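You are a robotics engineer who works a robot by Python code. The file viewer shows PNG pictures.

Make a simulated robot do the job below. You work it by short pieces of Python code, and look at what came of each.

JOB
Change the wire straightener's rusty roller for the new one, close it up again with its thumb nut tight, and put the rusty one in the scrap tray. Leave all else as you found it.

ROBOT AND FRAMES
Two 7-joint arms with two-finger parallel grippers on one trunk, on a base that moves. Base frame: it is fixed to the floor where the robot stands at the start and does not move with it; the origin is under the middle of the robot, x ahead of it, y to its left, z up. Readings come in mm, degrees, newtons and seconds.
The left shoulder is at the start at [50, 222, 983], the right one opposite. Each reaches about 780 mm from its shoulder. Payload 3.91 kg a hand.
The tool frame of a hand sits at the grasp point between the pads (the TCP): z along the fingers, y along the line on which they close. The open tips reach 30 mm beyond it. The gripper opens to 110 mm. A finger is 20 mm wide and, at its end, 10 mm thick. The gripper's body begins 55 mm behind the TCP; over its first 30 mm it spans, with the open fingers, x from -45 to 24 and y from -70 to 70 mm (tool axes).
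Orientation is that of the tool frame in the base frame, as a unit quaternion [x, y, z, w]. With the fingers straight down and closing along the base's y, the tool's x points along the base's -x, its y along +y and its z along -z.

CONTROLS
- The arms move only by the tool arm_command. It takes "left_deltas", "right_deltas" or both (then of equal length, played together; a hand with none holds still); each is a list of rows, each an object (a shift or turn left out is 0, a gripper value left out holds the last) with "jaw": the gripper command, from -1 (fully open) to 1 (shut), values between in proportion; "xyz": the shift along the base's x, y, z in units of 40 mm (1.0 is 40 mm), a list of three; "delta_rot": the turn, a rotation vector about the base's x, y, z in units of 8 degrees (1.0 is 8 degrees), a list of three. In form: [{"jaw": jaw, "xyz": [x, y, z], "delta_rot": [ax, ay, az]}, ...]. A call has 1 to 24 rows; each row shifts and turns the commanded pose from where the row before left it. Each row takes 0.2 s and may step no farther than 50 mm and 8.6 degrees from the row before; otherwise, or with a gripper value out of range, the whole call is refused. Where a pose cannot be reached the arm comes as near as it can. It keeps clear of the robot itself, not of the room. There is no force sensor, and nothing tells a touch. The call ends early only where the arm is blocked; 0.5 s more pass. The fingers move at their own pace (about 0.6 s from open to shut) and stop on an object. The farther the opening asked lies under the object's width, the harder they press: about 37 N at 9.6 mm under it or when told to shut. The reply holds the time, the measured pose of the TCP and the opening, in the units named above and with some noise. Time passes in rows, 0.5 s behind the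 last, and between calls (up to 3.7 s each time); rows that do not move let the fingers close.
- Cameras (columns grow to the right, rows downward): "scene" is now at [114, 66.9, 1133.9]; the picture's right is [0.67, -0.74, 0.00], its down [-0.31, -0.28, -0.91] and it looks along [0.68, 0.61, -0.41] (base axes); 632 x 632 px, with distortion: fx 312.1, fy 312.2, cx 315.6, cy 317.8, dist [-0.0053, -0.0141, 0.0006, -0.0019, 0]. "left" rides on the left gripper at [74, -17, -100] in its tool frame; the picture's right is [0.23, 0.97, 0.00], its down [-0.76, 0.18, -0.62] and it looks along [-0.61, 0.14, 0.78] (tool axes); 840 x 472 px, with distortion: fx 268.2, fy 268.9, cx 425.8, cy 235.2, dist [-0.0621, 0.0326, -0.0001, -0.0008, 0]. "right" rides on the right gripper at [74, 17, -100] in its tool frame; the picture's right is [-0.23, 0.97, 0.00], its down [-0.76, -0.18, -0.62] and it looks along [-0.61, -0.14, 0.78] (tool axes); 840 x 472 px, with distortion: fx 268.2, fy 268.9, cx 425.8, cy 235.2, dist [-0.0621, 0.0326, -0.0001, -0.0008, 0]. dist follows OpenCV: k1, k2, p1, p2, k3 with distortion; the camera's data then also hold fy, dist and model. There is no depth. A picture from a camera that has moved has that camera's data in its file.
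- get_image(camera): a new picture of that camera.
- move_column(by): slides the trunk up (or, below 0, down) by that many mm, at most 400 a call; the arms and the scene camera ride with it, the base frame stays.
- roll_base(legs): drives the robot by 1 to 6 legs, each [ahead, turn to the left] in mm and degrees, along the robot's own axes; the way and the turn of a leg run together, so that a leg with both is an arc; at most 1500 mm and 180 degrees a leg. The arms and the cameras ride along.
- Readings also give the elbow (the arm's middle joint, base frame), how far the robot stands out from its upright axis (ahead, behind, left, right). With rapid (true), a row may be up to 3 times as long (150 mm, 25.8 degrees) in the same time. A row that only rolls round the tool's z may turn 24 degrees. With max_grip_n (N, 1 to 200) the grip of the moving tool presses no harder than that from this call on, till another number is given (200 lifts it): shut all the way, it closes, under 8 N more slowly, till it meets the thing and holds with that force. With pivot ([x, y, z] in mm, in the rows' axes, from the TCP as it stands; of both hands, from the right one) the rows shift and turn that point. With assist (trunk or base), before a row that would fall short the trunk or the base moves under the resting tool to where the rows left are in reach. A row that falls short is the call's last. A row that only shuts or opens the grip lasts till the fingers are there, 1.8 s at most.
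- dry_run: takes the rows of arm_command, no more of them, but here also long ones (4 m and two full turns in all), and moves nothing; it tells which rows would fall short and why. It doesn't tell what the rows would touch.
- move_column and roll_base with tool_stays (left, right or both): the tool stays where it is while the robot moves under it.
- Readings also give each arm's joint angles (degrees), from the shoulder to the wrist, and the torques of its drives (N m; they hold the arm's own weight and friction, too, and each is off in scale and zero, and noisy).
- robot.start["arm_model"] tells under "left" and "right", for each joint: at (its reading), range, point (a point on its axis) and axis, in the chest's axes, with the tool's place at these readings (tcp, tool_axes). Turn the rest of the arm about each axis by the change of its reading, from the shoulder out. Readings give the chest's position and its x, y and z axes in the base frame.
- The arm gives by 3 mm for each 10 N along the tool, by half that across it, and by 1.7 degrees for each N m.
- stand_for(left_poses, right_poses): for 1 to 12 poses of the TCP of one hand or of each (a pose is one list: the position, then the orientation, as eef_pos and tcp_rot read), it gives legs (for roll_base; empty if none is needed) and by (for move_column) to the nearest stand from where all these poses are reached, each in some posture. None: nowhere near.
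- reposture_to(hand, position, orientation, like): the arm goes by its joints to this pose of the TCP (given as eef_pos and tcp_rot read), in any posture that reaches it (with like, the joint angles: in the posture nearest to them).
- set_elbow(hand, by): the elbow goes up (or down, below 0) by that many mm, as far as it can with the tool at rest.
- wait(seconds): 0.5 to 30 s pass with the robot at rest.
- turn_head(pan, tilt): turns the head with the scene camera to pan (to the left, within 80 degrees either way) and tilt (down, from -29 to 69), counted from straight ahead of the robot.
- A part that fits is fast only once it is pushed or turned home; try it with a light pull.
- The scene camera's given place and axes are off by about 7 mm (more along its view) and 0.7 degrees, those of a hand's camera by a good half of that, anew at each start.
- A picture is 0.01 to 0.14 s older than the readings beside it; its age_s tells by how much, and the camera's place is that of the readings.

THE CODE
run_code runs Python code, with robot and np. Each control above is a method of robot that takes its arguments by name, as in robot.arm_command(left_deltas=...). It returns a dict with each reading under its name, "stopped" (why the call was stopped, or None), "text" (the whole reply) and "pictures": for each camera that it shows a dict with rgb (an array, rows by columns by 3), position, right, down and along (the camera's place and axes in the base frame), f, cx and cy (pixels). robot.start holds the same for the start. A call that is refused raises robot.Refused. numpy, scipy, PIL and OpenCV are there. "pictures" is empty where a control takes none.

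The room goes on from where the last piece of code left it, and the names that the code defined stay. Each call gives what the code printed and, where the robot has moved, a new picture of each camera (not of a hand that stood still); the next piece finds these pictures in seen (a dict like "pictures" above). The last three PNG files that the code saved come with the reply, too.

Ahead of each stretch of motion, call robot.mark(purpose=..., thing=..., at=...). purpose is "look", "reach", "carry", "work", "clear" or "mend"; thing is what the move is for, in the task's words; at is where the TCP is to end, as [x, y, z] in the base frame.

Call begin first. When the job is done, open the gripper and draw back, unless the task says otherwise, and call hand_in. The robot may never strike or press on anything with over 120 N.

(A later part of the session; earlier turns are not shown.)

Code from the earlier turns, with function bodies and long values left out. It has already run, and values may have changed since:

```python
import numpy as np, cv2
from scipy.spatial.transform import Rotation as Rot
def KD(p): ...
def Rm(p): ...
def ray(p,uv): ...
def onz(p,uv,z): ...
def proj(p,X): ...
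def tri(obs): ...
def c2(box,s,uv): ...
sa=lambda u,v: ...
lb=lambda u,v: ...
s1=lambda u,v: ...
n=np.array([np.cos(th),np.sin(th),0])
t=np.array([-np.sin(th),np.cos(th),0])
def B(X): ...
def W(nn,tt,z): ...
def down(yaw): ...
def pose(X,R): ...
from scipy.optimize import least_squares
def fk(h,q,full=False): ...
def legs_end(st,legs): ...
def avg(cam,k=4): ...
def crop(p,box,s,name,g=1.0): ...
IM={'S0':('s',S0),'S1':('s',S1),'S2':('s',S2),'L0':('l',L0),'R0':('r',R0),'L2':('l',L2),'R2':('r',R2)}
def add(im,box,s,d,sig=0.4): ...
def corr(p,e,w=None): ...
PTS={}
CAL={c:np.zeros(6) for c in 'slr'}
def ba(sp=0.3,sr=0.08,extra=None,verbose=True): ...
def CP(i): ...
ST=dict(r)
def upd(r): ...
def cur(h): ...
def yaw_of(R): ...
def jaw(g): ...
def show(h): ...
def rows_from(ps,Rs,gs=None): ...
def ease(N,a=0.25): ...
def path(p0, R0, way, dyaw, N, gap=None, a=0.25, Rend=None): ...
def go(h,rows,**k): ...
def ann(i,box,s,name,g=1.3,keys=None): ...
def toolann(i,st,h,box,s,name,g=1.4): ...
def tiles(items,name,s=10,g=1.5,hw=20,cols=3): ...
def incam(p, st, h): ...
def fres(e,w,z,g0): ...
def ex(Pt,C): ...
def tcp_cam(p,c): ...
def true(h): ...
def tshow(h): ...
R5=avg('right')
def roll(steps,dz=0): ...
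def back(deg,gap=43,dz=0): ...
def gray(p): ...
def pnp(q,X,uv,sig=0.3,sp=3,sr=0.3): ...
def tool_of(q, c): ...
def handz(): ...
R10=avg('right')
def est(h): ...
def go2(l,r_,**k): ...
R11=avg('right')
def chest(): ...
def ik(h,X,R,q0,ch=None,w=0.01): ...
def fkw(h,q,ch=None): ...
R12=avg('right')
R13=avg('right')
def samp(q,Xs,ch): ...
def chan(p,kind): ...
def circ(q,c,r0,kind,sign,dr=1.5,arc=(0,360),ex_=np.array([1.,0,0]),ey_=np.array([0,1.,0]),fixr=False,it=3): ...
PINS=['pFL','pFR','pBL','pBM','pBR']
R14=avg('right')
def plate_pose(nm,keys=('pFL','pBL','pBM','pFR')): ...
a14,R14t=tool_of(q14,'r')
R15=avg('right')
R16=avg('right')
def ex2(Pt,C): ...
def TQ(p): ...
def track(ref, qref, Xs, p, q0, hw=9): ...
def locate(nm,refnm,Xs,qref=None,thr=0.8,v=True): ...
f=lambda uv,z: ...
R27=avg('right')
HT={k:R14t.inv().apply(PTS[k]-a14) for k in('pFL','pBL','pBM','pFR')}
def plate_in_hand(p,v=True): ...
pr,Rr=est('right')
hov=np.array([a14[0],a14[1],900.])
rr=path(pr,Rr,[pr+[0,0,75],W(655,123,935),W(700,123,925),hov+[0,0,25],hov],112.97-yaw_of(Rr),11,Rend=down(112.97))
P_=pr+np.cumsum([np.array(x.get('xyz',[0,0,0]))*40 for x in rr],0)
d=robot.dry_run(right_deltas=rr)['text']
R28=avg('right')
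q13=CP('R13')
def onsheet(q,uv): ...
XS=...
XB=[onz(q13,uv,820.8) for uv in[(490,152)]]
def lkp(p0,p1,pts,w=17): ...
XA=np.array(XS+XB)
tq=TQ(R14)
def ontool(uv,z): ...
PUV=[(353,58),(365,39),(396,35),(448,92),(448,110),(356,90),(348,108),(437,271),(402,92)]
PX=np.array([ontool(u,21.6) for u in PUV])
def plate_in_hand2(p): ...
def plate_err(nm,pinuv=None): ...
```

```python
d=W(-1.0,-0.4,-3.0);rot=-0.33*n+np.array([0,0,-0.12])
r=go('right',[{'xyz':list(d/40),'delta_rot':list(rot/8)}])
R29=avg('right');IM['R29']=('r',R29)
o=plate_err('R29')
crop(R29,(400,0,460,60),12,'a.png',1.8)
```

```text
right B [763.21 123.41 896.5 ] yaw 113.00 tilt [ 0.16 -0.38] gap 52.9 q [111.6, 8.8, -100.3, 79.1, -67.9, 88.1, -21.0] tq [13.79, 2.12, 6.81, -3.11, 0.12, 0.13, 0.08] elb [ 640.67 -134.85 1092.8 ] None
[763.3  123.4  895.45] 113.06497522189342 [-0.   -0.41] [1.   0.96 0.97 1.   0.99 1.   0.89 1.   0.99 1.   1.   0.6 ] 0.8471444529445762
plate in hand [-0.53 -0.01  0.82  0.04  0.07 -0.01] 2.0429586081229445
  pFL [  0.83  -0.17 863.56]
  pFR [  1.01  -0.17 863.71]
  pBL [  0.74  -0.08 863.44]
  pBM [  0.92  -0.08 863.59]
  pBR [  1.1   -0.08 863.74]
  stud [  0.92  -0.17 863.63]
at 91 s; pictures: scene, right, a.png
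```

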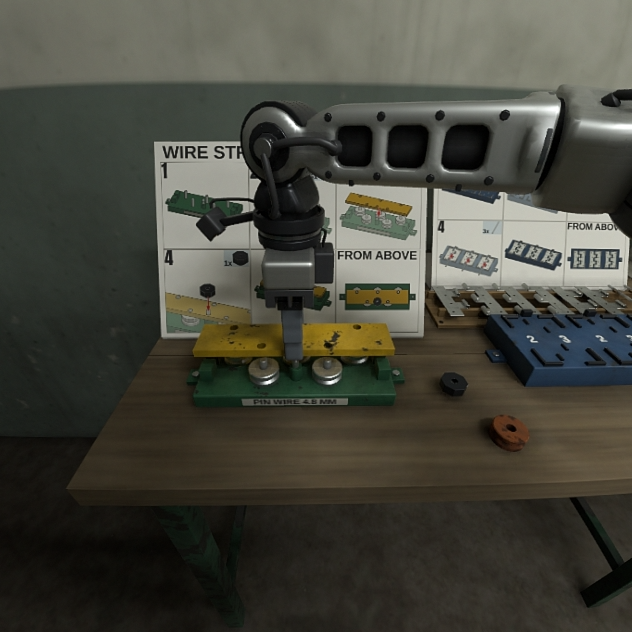

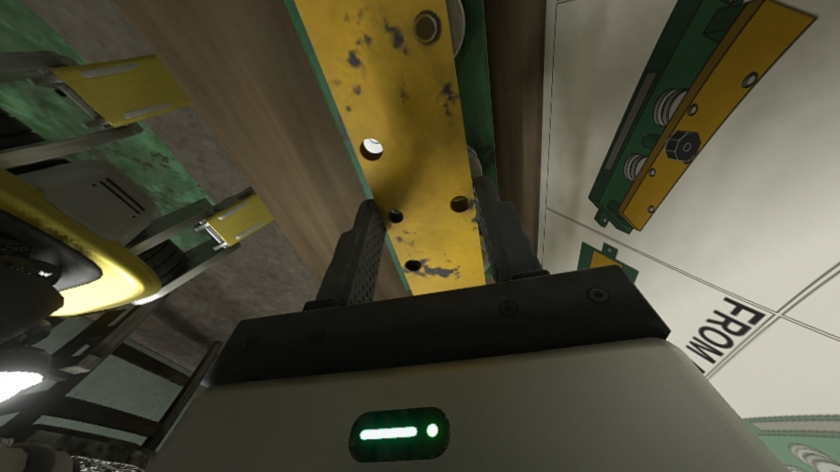

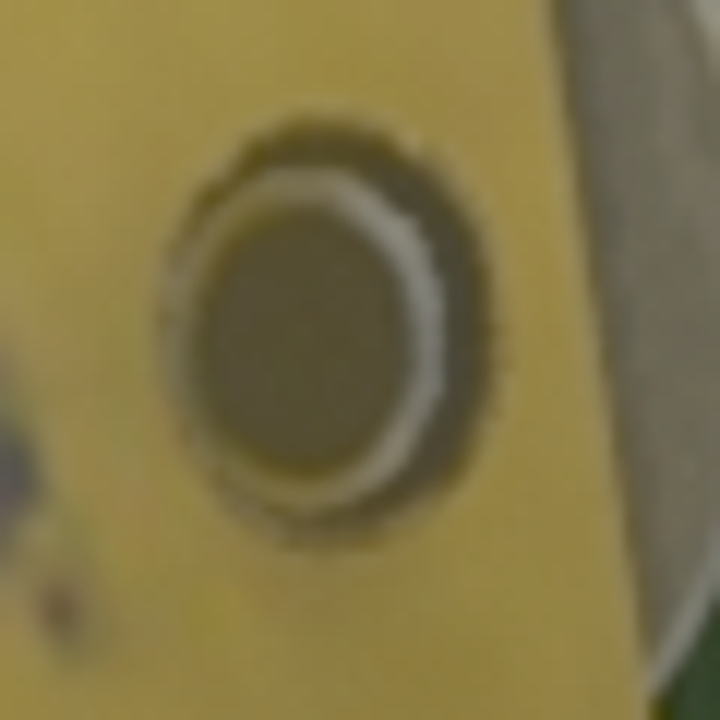

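```python
r=go('right',[{'xyz':list(W(-0.7,0.1,-0.5)/40),'delta_rot':[0,0,-0.08/8]},{'xyz':[0,0,-2/40]},{'xyz':[0,0,-2.5/40]},{'xyz':[0,0,-3/40]}])
R30=avg('right');IM['R30']=('r',R30)
o=plate_err('R30')
crop(R30,(400,0,460,60),12,'a.png',1.8)
```

```text
right B [762.93 124.51 887.4 ] yaw 113.10 tilt [ 0.   -0.41] gap 52.9 q [111.7, 8.6, -101.8, 79.6, -67.4, 86.5, -20.9] tq [13.3, 2.15, 6.78, -3.1, 0.06, -0.04, 0.11] elb [ 640.67 -134.85 1092.8 ] None
[762.72 124.24 887.51] 113.05485763701212 [ 0.02 -0.49] [0.99 0.96 0.95 0.97 0.98 0.44 0.86 0.99 0.94 0.98 0.93 0.8 ] 2.1881029250821484
plate in hand [-0.52  0.01  0.77  0.05  0.12 -0.01] 1.4865537394606085
  pFL [  0.3    0.65 855.65]
  pFR [  0.47   0.65 855.83]
  pBL [  0.22   0.73 855.53]
  pBM [  0.38   0.73 855.71]
  pBR [  0.55   0.72 855.9 ]
  stud [  0.38   0.65 855.74]
at 92 s; pictures: scene, right, a.png
```

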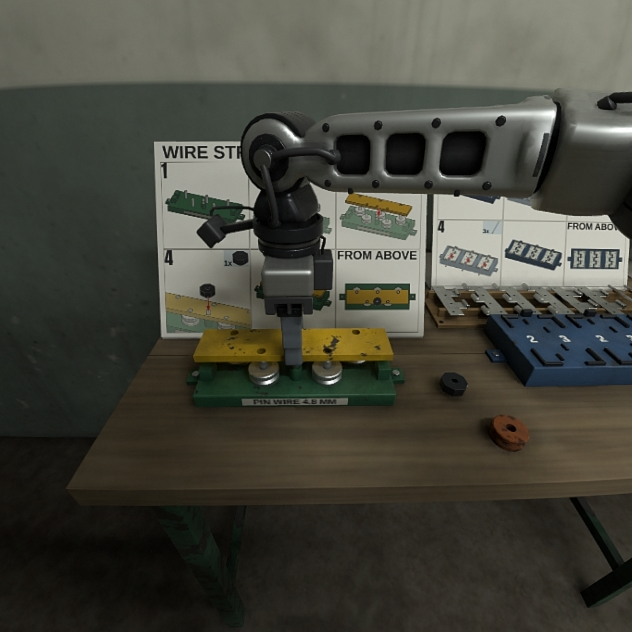

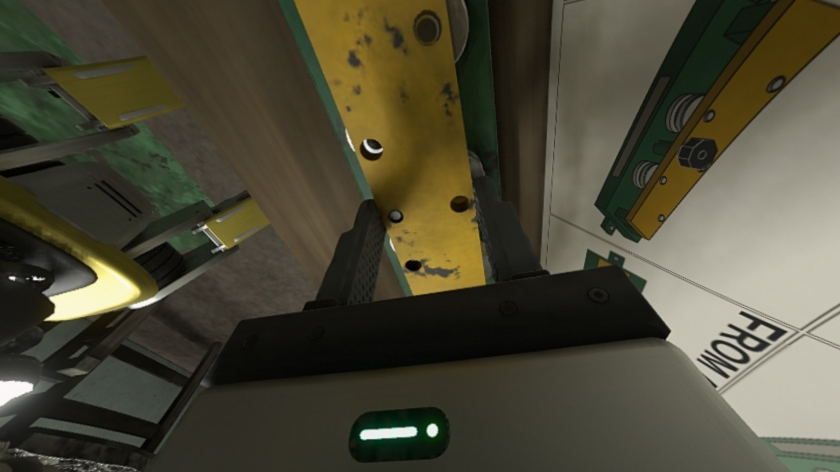

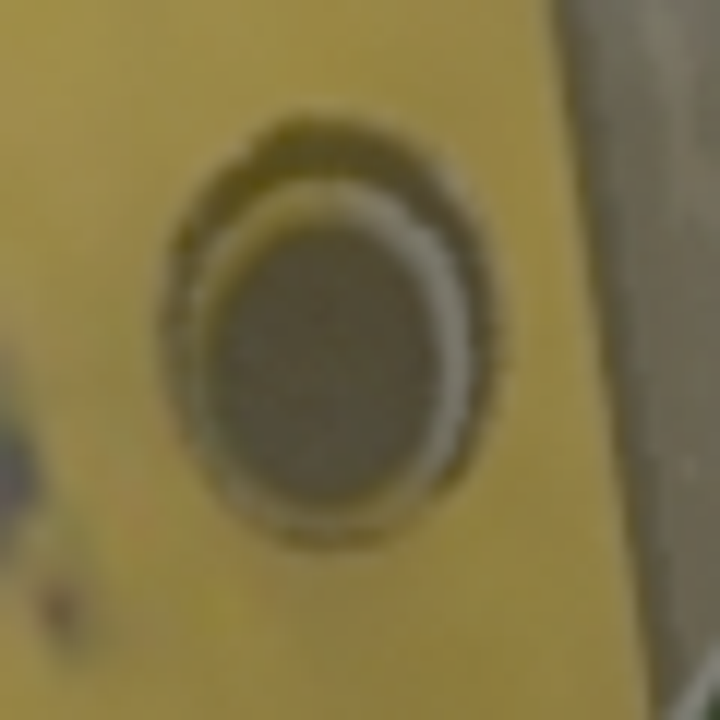

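```python
r=go('right',[{'xyz':list(W(-0.2,-0.55,-2)/40)},{'xyz':[0,0,-2/40]},{'xyz':[0,0,-2/40]},{'xyz':[0,0,-2/40]}])
R31=avg('right');IM['R31']=('r',R31)
o=plate_err('R31')
crop(R31,(290,0,570,280),4,'a.png',1.5)
```

```text
right B [761.13 122.13 880.8 ] yaw 113.10 tilt [ 0.16 -0.38] gap 52.9 q [111.1, 8.9, -102.2, 80.4, -68.0, 85.8, -20.6] tq [13.51, 2.76, 6.69, -3.01, 0.07, 0.11, 0.11] elb [ 641.25 -141.54 1088.1 ] None
[762.26 122.88 880.96] 113.12017573703413 [-0.02 -0.37] [0.98 0.93 0.9  0.94 0.97 0.51 0.92 0.99 0.87 0.95 0.92 0.83] 4.31330038998658
plate in hand [-0.51  0.02  0.74  0.12  0.15 -0.01] 1.5766814842152144
  pFL [ -0.23  -0.65 849.27]
  pFR [  0.02  -0.65 849.25]
  pBL [ -0.35  -0.53 849.19]
  pBM [ -0.1   -0.53 849.16]
  pBR [  0.14  -0.54 849.14]
  stud [ -0.11  -0.65 849.26]
at 93 s; pictures: scene, right, a.png
```

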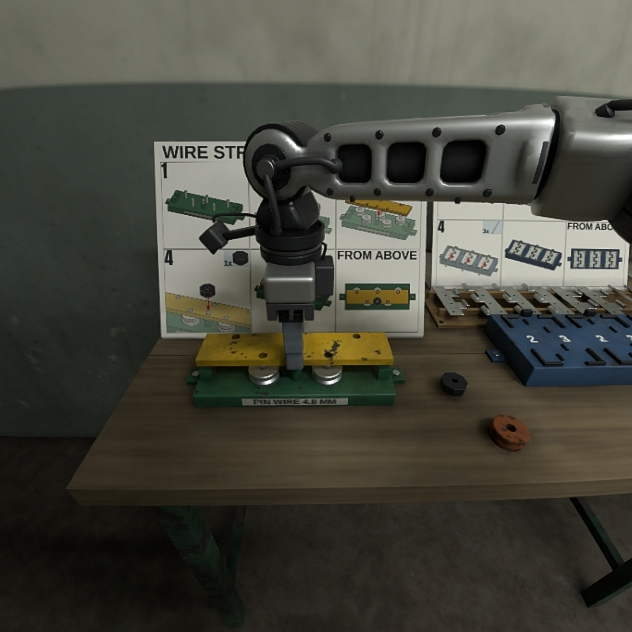

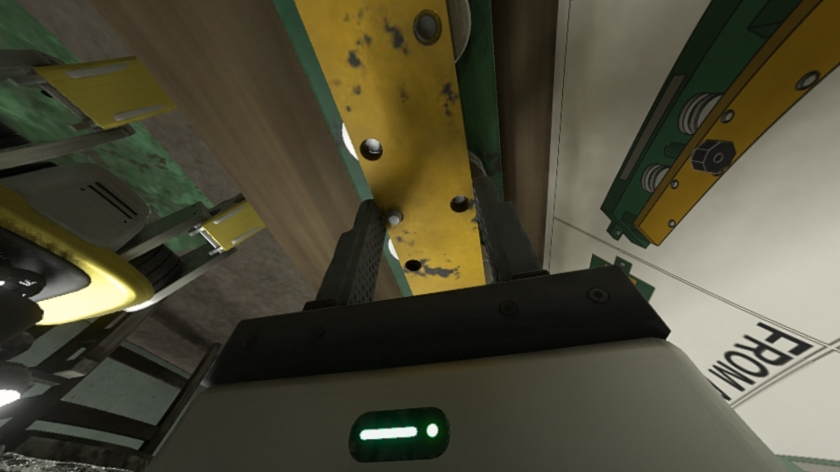

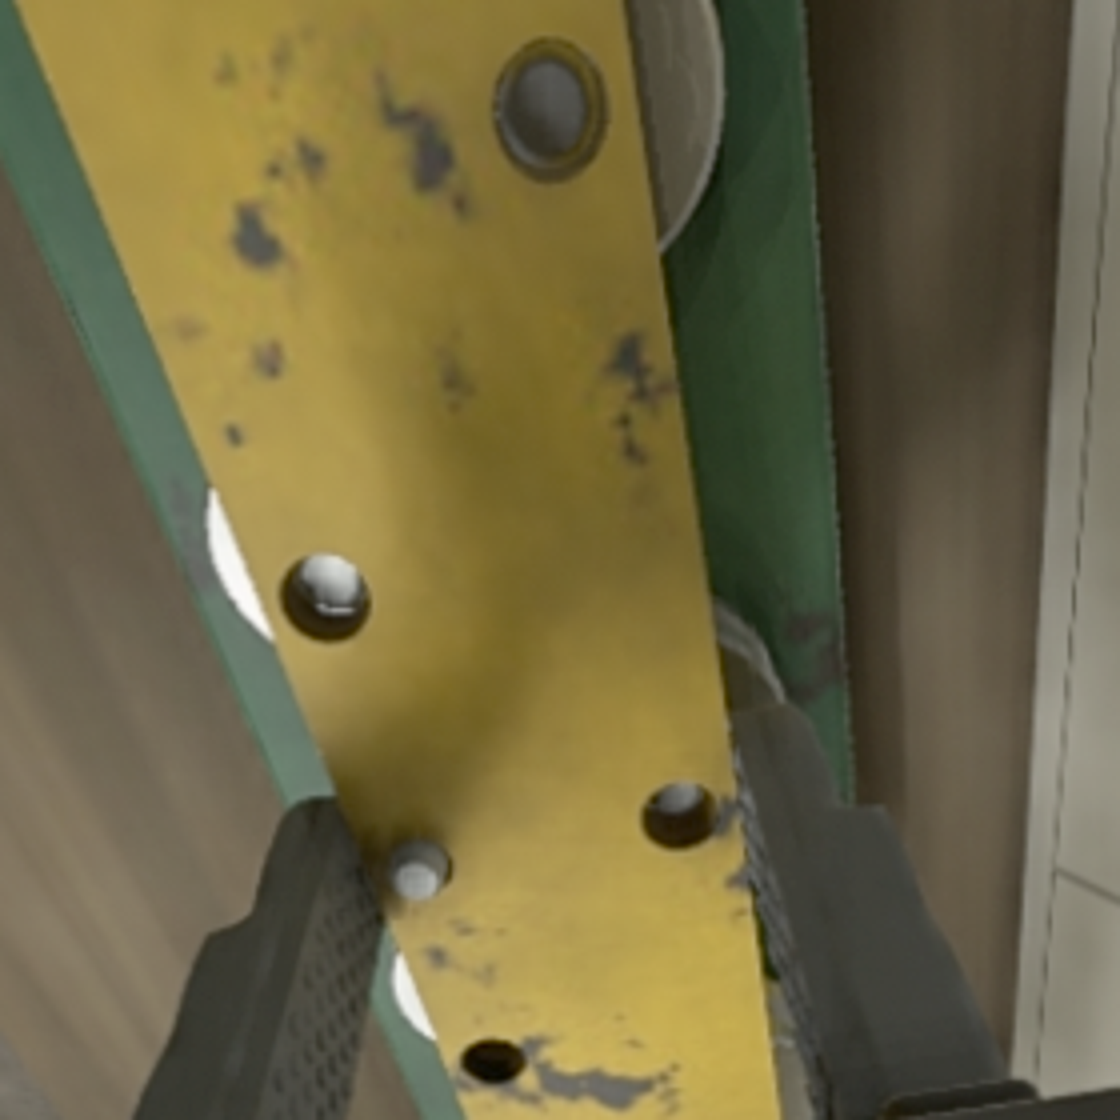

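```python
r=go('right',[{'xyz':list(W(0,0.1,-2.5)/40)},{'xyz':[0,0,-3/40]},{'xyz':[0,0,-2.5/40]},{'xyz':[0,0,-1.8/40]}])
R32=avg('right');IM['R32']=('r',R32)
o=plate_err('R32')
crop(R32,(290,0,570,280),4,'a.png',1.5)
crop(avg('scene'),(180,310,420,420),6,'b.png',1.6)
```

```text
right B [760.57 123.35 873.  ] yaw 113.00 tilt [ 0.16 -0.38] gap 52.9 q [110.4, 8.9, -102.6, 80.9, -68.6, 84.9, -20.2] tq [11.85, 1.77, 5.52, -2.6, 0.06, -0.05, 0.04] elb [ 639.09 -136.46 1083.4 ] None
[761.07 124.42 873.57] 113.0554742784468 [ 0.04 -0.41] [0.96 0.82 0.75 0.85 0.24 0.5  0.9  0.98 0.31 0.94 0.85 0.93] 4.716571869373638
plate in hand [-0.52  0.    0.71  0.04  0.14  0.  ] 1.0430982030944356
  pFL [ -1.34   0.88 841.83]
  pFR [ -1.2    0.88 841.87]
  pBL [ -1.41   0.95 841.8 ]
  pBM [ -1.27   0.95 841.84]
  pBR [ -1.13   0.95 841.88]
  stud [ -1.27   0.88 841.85]
at 94 s; pictures: scene, right, a.png, b.png
```

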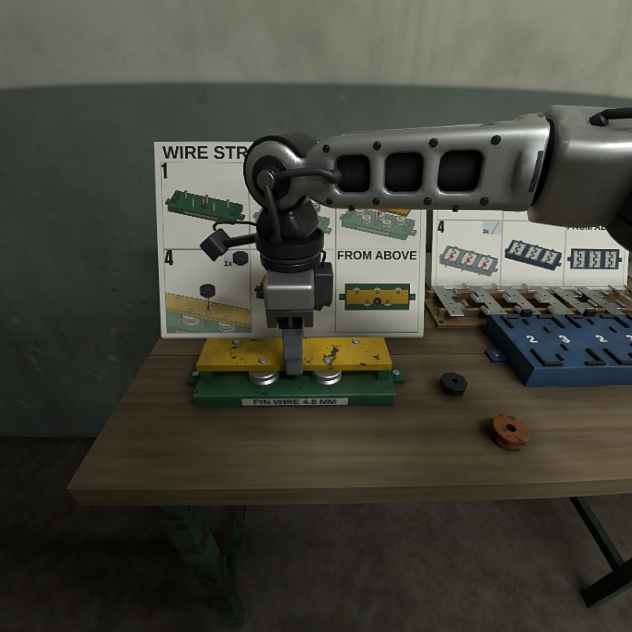

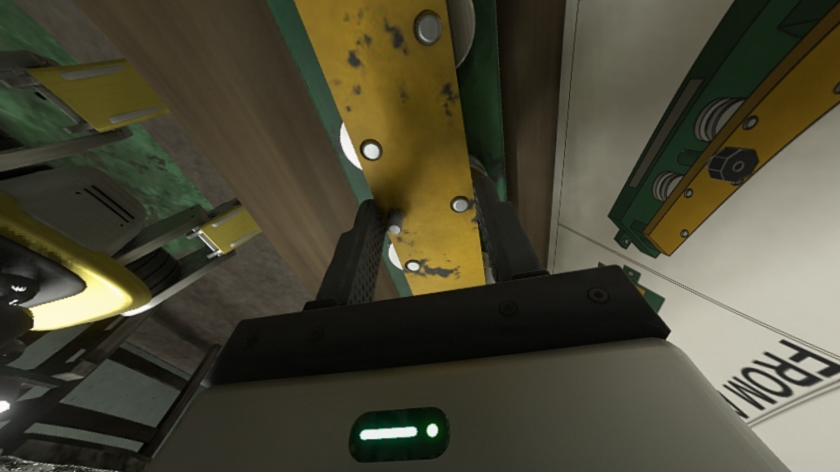

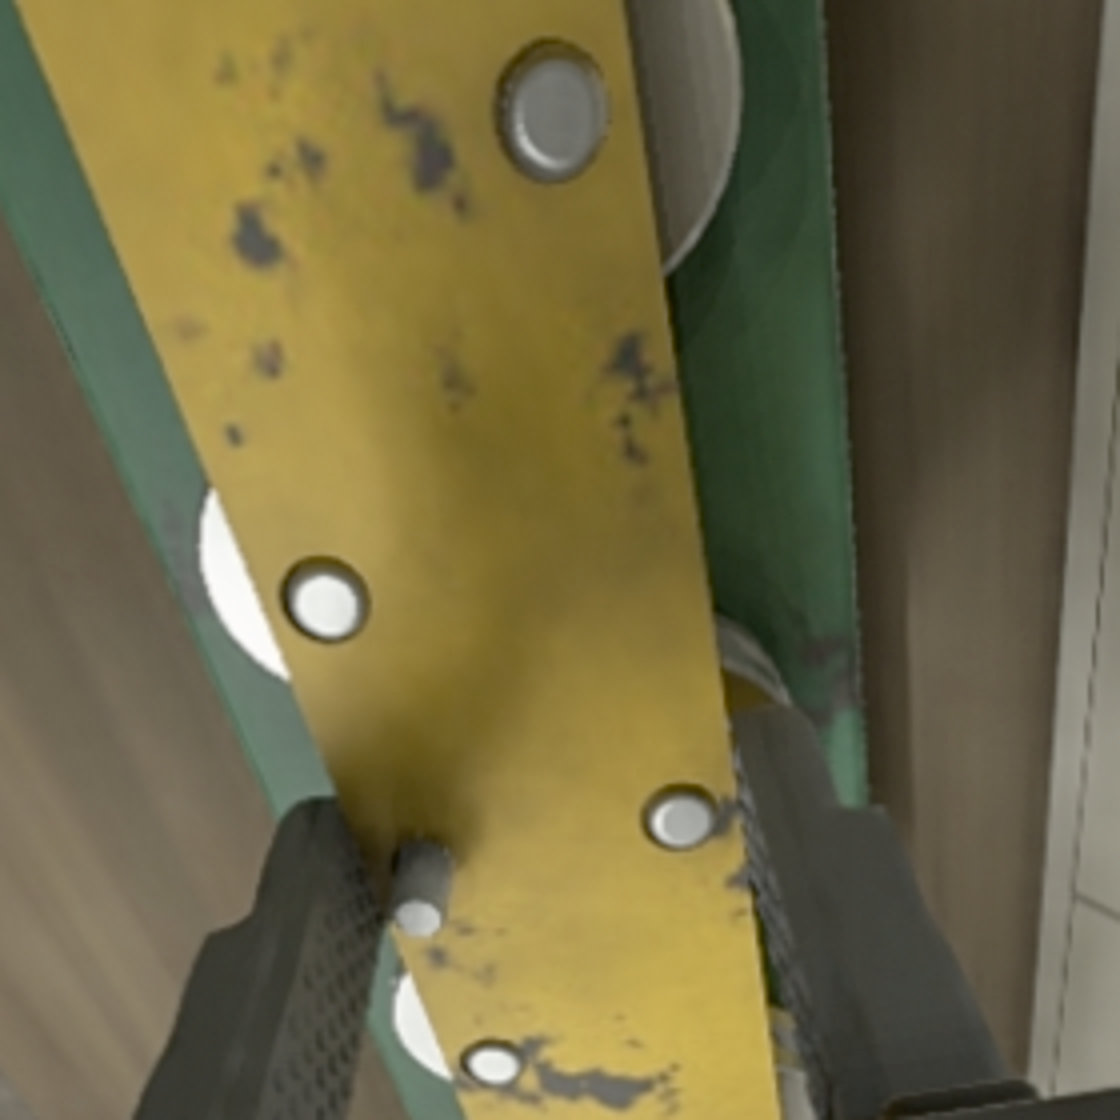

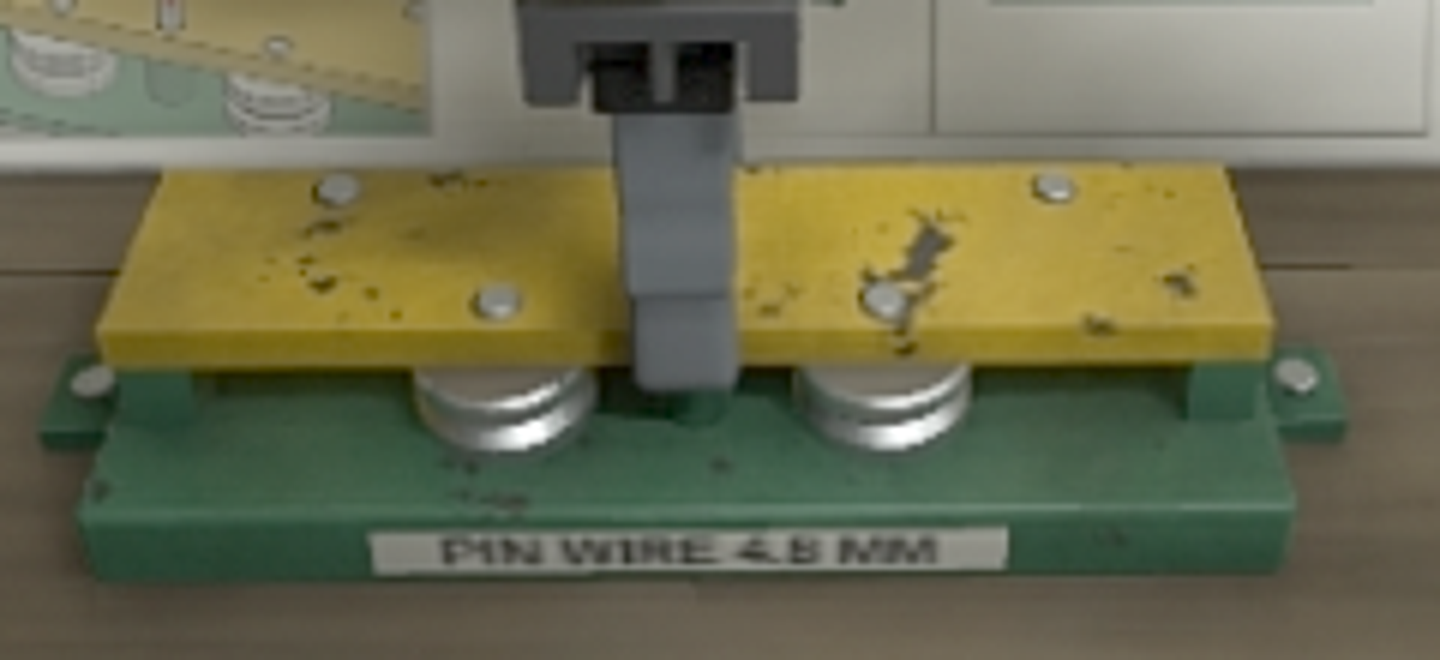

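```python
q20=CP('R20');an=[]
for uv in[(1031,321),(1176,279),(1262,354),(1245,493),(1150,593),(1030,618),(950,563),(947,446)]:
    X_=onz(q20,c2((300,0),4,uv),PTS['nutB'][2])-PTS['nutB'];an.append(np.degrees(np.arctan2(X_[1],X_[0])))
YN=(np.degrees(np.angle(np.exp(8j*np.radians(an)).mean()))/8+22.5)%45+90;print(YN)
pr,Rr=est('right');print(B(pr))
NB=PTS['nutB'];tg=np.array([NB[0],NB[1],835.0])
robot.mark(purpose='reach',thing='thumb nut',at=[float(v) for v in tg])
rr=[{'jaw':jaw(66)}]+path(pr,Rr,[pr+[0,0,70],W(755,60,940),tg+[0,0,110],tg+[0,0,70],tg],YN-yaw_of(Rr),12)
for x in rr[4:]:x['jaw']=jaw(45)
P_=pr+np.cumsum([np.array(x.get('xyz',[0,0,0]))*40 for x in rr],0);print(np.array([B(p) for p in P_]))
d=robot.dry_run(right_deltas=rr)['text'];print(d)
assert 'every row' in d and P_[4][2]>900
r=go('right',rr);tshow('right')
R33=avg('right');IM['R33']=('r',R33)
for p in(R10,R11,R12,R33):print([circ(TQ(p),[0,0,z],4.1,'g',1,dr=2.5)[:2] for z in(16,18)])
ann('R33',(330,120,530,300),5,'a.png',1.6)
```

```text
115.90923678669043
[762.35 123.27 873.22]
[[762.35 123.27 873.22]
 [762.29 122.72 882.91]
 [761.58 116.81 901.79]
 [758.87  94.65 921.36]
 [755.24  65.61 930.19]
 [751.41  35.35 933.04]
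 [747.53   4.98 931.8 ]
 [743.69 -24.91 926.35]
 [740.05 -52.95 914.75]
 [737.28 -74.24 893.34]
 [736.18 -82.57 864.61]
 [736.06 -83.54 844.71]
 [736.05 -83.57 835.  ]]
every row is in reach
right B [735.47 -85.35 848.8 ] yaw 115.48 tilt [-0.48  0.31] gap 45.1 q [110.9, 47.8, -106.2, 107.2, -76.2, 85.3, -34.6] tq [-1.07, -2.4, -1.78, 0.51, -0.11, -1.07, 0.07] elb [ 565.8  -318.31 1055.5 ] None
  true [736.06 -86.48 848.31] yaw 115.52 [-0.28  0.44]
[(array([-1.15, -0.23, 16.  ]), np.float64(4.246039862495135)), (array([-2.5 , -0.55, 18.  ]), np.float64(4.318739793658267))]
[(array([-1.26, -0.39, 16.  ]), np.float64(4.593627556292115)), (array([-2.62, -0.69, 18.  ]), np.float64(4.664022718426899))]
[(array([ 0.94,  0.13, 16.  ]), np.float64(4.541395038131644)), (array([-0.38, -0.18, 18.  ]), np.float64(4.618454723482587))]
[(array([-0.02,  0.14, 16.  ]), np.float64(3.6365736010378287)), (array([-0.41, -0.25, 18.  ]), np.float64(4.211265958867705))]
at 98 s; pictures: scene, right, a.png
```

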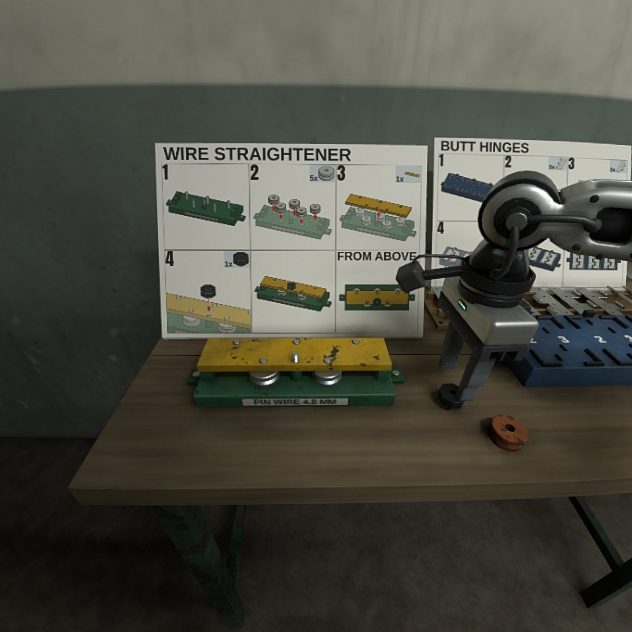

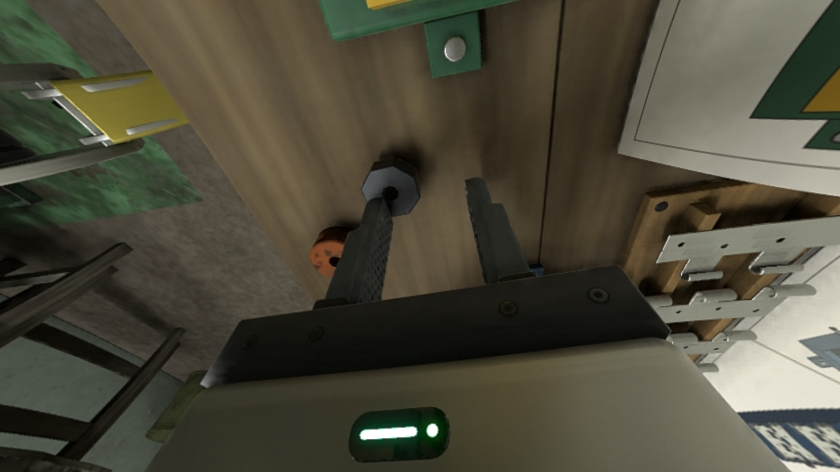

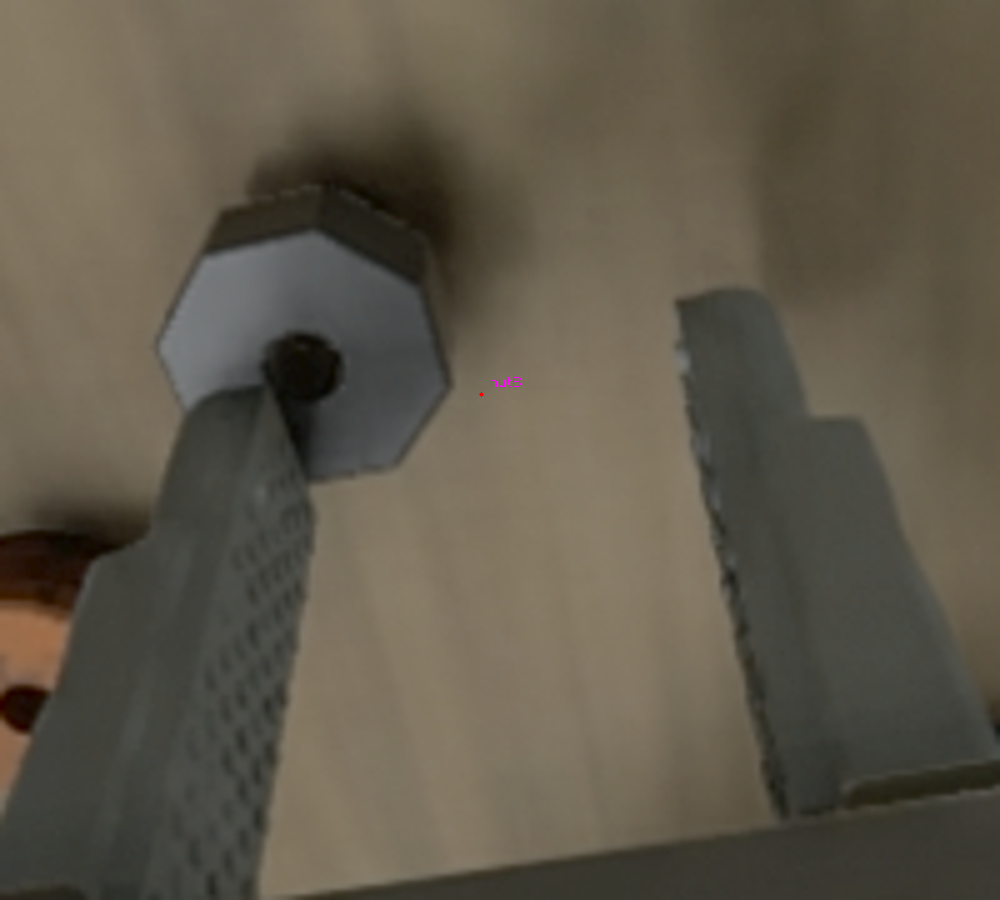

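```python
print(r['text'])
robot.mark(purpose='mend',thing='thumb nut',at=[float(v) for v in W(736,-84,863)])
r=go('right',[{'xyz':[0,0,d/40]} for d in (7,8,8,5)]);tshow('right')
R34=avg('right');IM['R34']=('r',R34)
ann('R34',(300,20,560,280),4,'a.png',1.6)
crop(avg('scene'),(410,340,540,460),8,'b.png',1.6)
```

```text
time: 97.7
left_eef_pos: [408.8, 713.6, 1061.5]
left_tcp_rot: [0.024, 1.0, 0.002, 0.001]
left_finger_gap: 71.9
left_joint angles: [-11.8, 122.6, 37.6, 92.6, 124.6, -108.4, -4.3]
left_joint torques: [7.07, 7.29, 4.86, -3.65, 0.09, -0.14, -0.03]
left_elbow: [143.9, 688.6, 1147.4]
right_eef_pos: [708.5, 215.0, 848.8]
right_tcp_rot: [0.534, 0.846, 0.0, -0.005]
right_finger_gap: 45.1
right_joint angles: [110.9, 47.8, -106.2, 107.2, -76.2, 85.3, -34.6]
right_joint torques: [-1.07, -2.4, -1.78, 0.51, -0.11, -1.07, 0.07]
right_elbow: [645.8, -66.3, 1055.5]
right joints allow a turn about the tool's z of: [210.0, -140.0]
trunk travel left (down, up): [-225.0, 257.0]
robot x, y, heading: [240.2, 225.0, 24.2]
stands out: [480.0, 293.0, 537.0, 497.0]
chest position: [240.0, 222.1, 984.5]
chest axes: [[0.913, 0.408, 0.0021], [-0.408, 0.913, -0.0007], [-0.0022, -0.0003, 1.0]]
head pan, tilt: [-1.6, 34.4]
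right B [733.69 -84.68 861.6 ] yaw 115.58 tilt [-0.17  0.38] gap 45.1 q [112.1, 47.8, -105.2, 107.6, -75.4, 86.8, -34.0] tq [10.48, -0.22, 6.27, -2.33, 0.16, 0.07, 0.05] elb [ 566.2 -319.9 1060.6] None
  true [734.43 -84.44 858.58] yaw 115.48 [0.1  0.23]
at 99 s; pictures: scene, right, a.png, b.png
```

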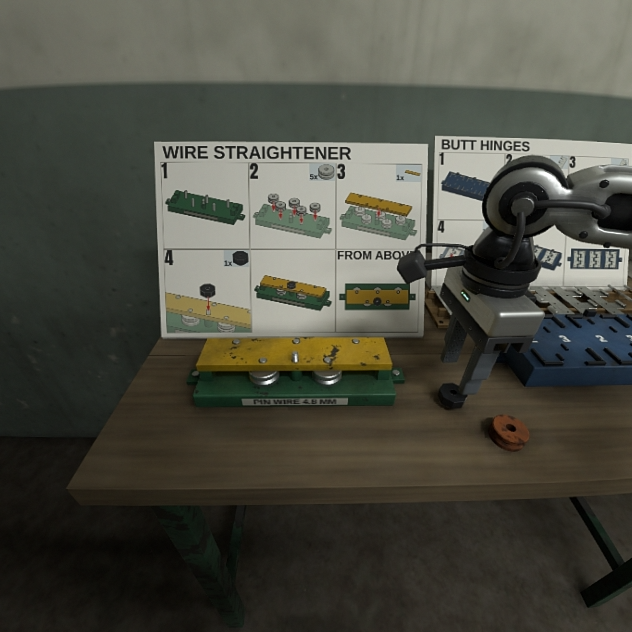

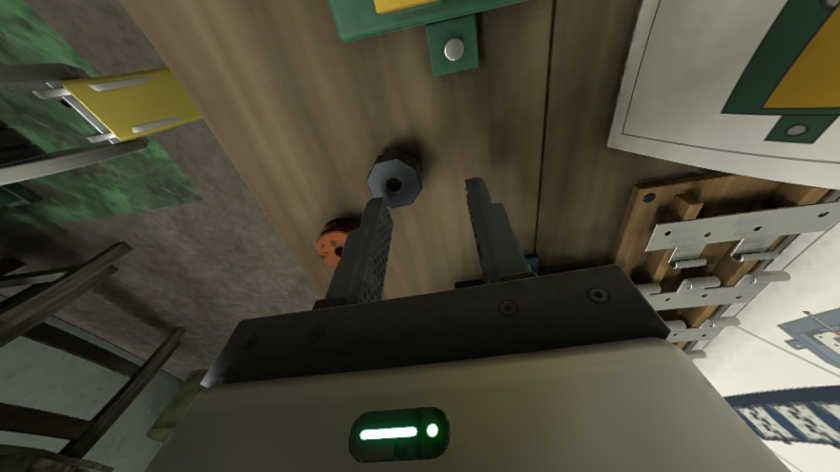

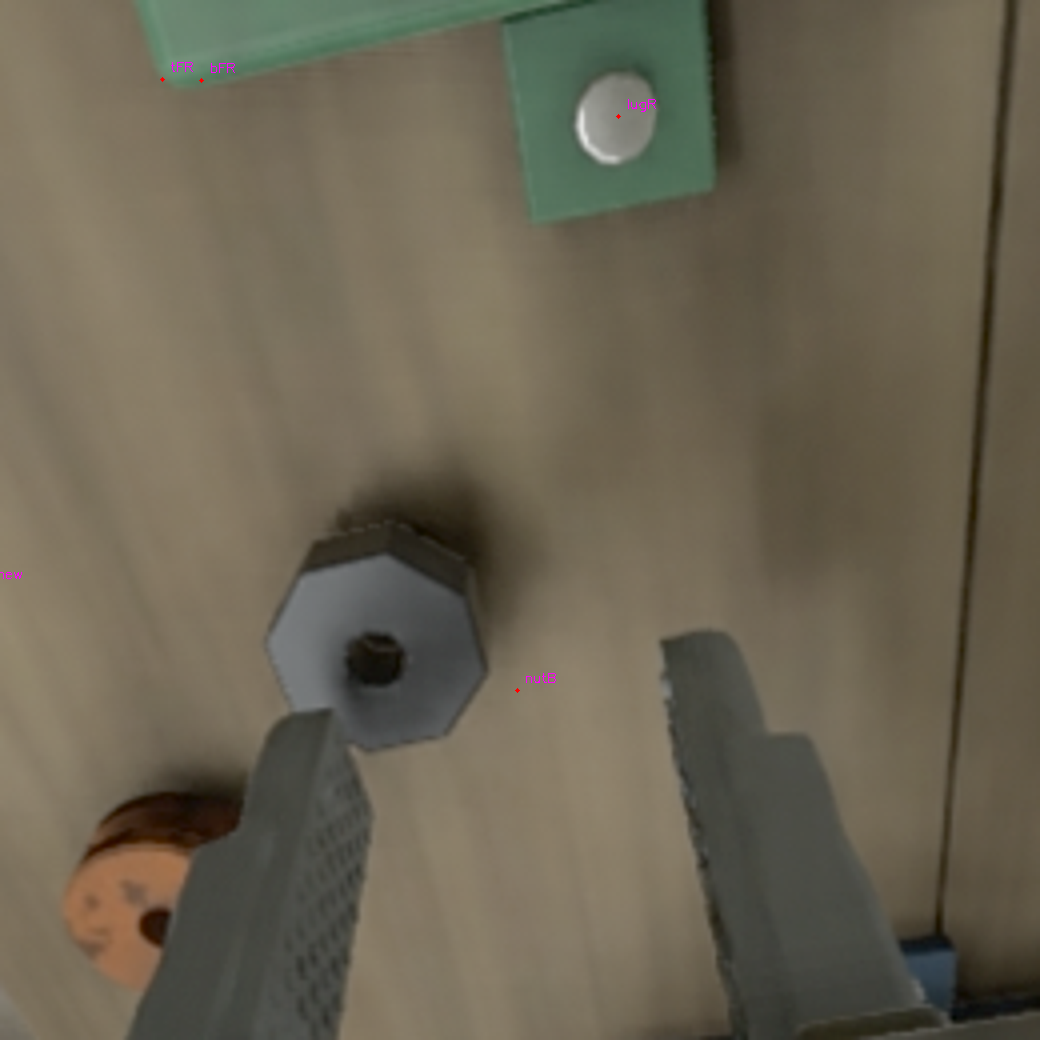

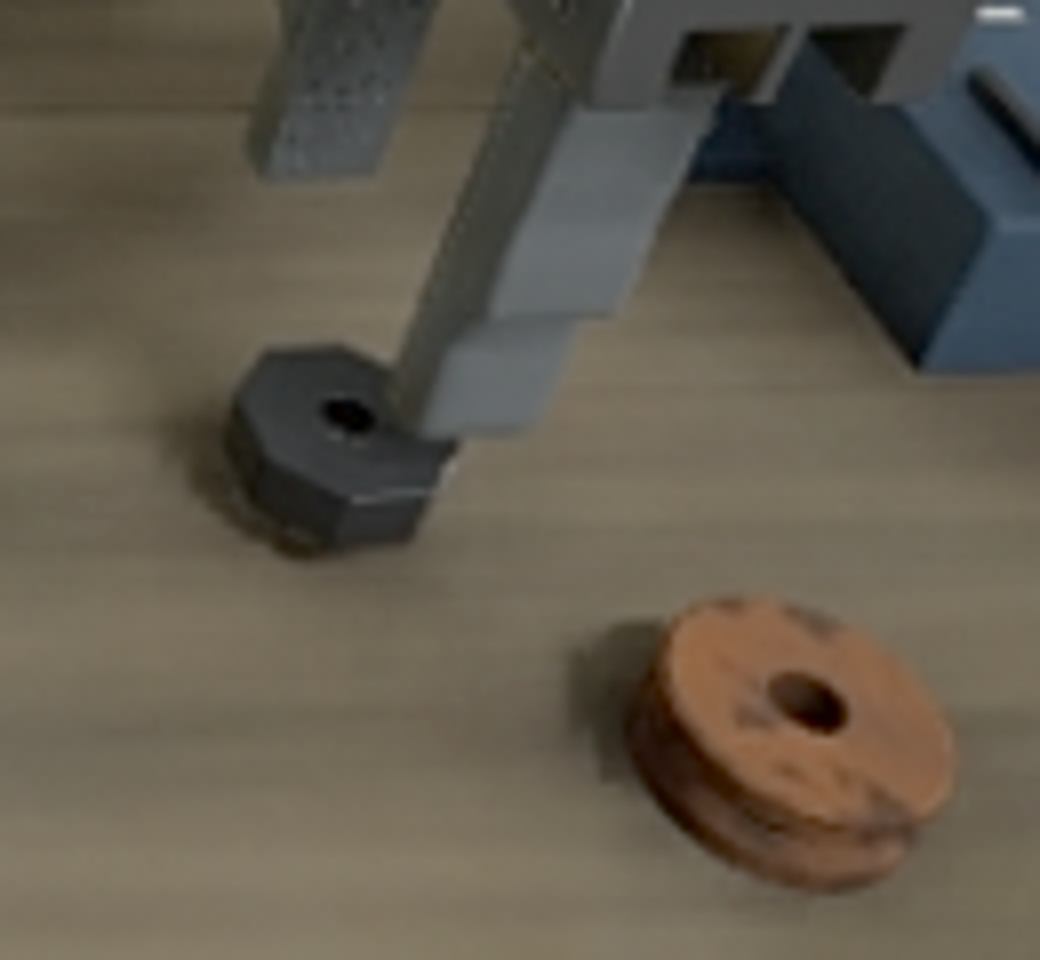

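```python
q=corr(R34,CAL['r']);V=[onz(q,c2((300,20),4,uv),818.4) for uv in[(389,554),(464,594),(489,668),(447,738),(371,754),(264,641),(299,573)]]
V=np.array(V);s=least_squares(lambda x:np.linalg.norm(V[:,:2]-x[:2],axis=1)-x[2],[*V.mean(0)[:2],17]);NB=np.array([*s.x[:2],818.4]);print(B(NB),s.x[2],s.fun)
an=np.arctan2(V[:,1]-NB[1],V[:,0]-NB[0]);YN=(np.degrees(np.angle(np.exp(8j*an).mean()))/8+22.5)%45+90;print(YN)
a,R=tool_of(q,'r');print(B(a),yaw_of(R))
tg=np.array([NB[0],NB[1],834.5])
robot.mark(purpose='mend',thing='thumb nut',at=[float(v) for v in tg])
rr=path(a,R,[[NB[0],NB[1],857]],YN-yaw_of(R),4,gap=50)
r=go('right',rr);tshow('right')
R35=avg('right');IM['R35']=('r',R35)
q=corr(R35,CAL['r']);c,r_,e=circ(q,NB,4.3,'g',1,dr=2.5);a,R=tool_of(q,'r');print(B(c-a),r_,e)
crop(R35,(330,120,530,300),5,'a.png',1.6)
```

```text
[716.47 -74.48 818.4 ] 16.875077517098415 [-0.15  0.04 -0.03  0.11 -0.09 -0.04  0.16]
116.88236542841861
[734.43 -84.44 858.58] 115.48188639899246
right B [715.68 -73.69 859.2 ] yaw 116.91 tilt [ 0.2  -0.12] gap 50.0 q [112.4, 47.7, -104.8, 111.6, -75.6, 86.7, -31.2] tq [10.09, -0.97, 6.25, -2.37, 0.21, 0.14, 0.05] elb [ 566.47 -317.52 1059.5 ] None
  true [717.77 -73.32 857.3 ] yaw 116.84 [ 0.1  -0.25]
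[ -1.16  -0.38 -38.9 ] 4.481666783706291 0.08387671077870706
at 100 s; pictures: scene, right, a.png
```

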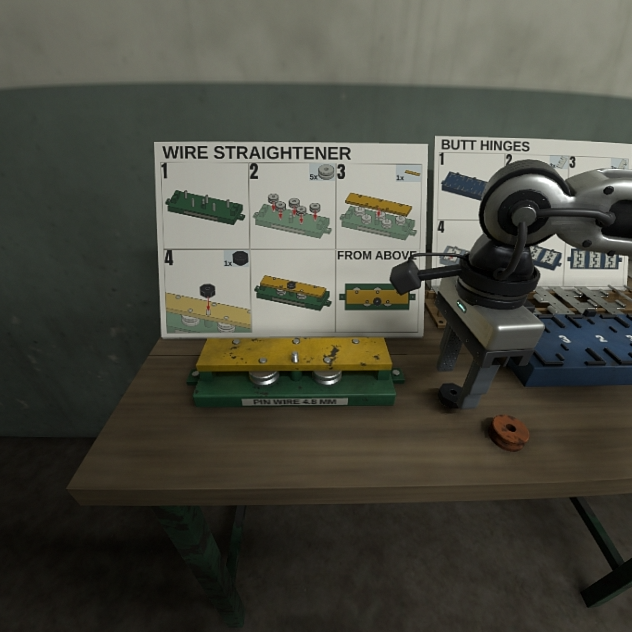

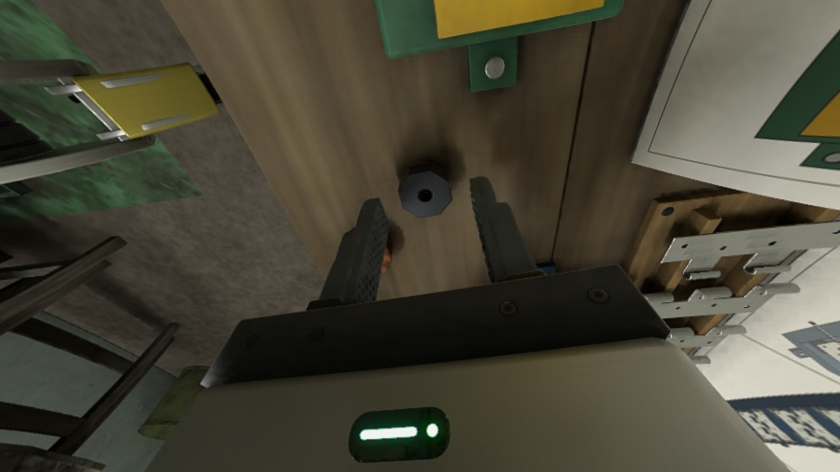

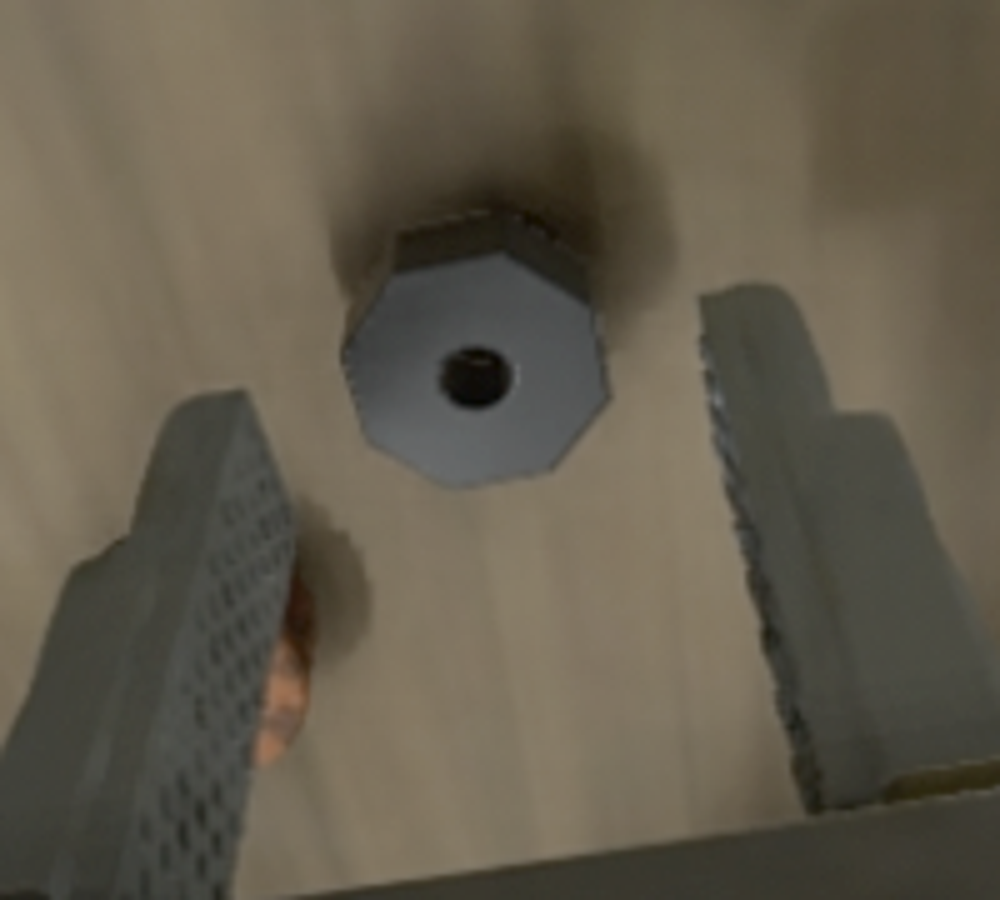

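```python
robot.mark(purpose='reach',thing='thumb nut',at=[float(v) for v in tg])
rr=path(a,R,[[c[0],c[1],850],[c[0],c[1],834.0]],0,4,Rend=R)
r=go('right',rr);tshow('right')
R36=avg('right');IM['R36']=('r',R36)
print([circ(TQ(R36),[0,0,z],4.4,'g',1,dr=2.5)[:2] for z in(15,16)])
cc=circ(TQ(R36),[0,0,15.6],4.4,'g',1,dr=2.5)[0]
assert np.hypot(*cc[:2])<2.5 and ST['right_joint torques'][0]>8
r=go('right',[{'jaw':1}])
R37=avg('right');IM['R37']=('r',R37)
for p in(R5,R10,R11,R37):print([circ(TQ(p),[0,0,z],4.4,'g',1,dr=1.5)[:2] for z in(15,16)])
crop(R37,(330,120,530,300),5,'a.png',1.6)
```

```text
right B [714.46 -74.47 836.7 ] yaw 116.91 tilt [ 0.23 -0.28] gap 50.0 q [111.1, 47.7, -107.3, 112.6, -77.7, 83.7, -30.7] tq [9.96, -0.37, 6.06, -1.67, 0.07, 0.02, 0.07] elb [ 564.28 -317.54 1051.9 ] None
  true [716.56 -75.13 835.03] yaw 116.86 [ 0.08 -0.27]
[(array([ 1.08, -0.1 , 15.  ]), np.float64(4.449245714218019)), (array([ 0.42, -0.25, 16.  ]), np.float64(4.488315228891649))]
right B [714.33 -74.52 836.5 ] yaw 117.07 tilt [ 0.14 -0.22] gap 30.8 q [111.0, 47.8, -107.2, 112.6, -77.7, 83.7, -30.9] tq [9.62, -0.32, 6.14, -1.95, 0.15, 0.06, 0.1] elb [ 564.28 -317.54 1051.9 ] None
[(array([-0.52, -0.08, 15.  ]), np.float64(3.875348222224691)), (array([-1.12, -0.23, 16.  ]), np.float64(3.9597097824537406))]
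[(array([-0.47, -0.04, 15.  ]), np.float64(4.241385143779753)), (array([-1.14, -0.19, 16.  ]), np.float64(4.278193989748815))]
[(array([-0.59, -0.23, 15.  ]), np.float64(4.562060765024753)), (array([-1.27, -0.38, 16.  ]), np.float64(4.596547288371348))]
[(array([ 0.98,  0.18, 15.  ]), np.float64(4.463120353988526)), (array([ 0.31,  0.02, 16.  ]), np.float64(4.498542907567995))]
at 102 s; pictures: scene, right, a.png
```

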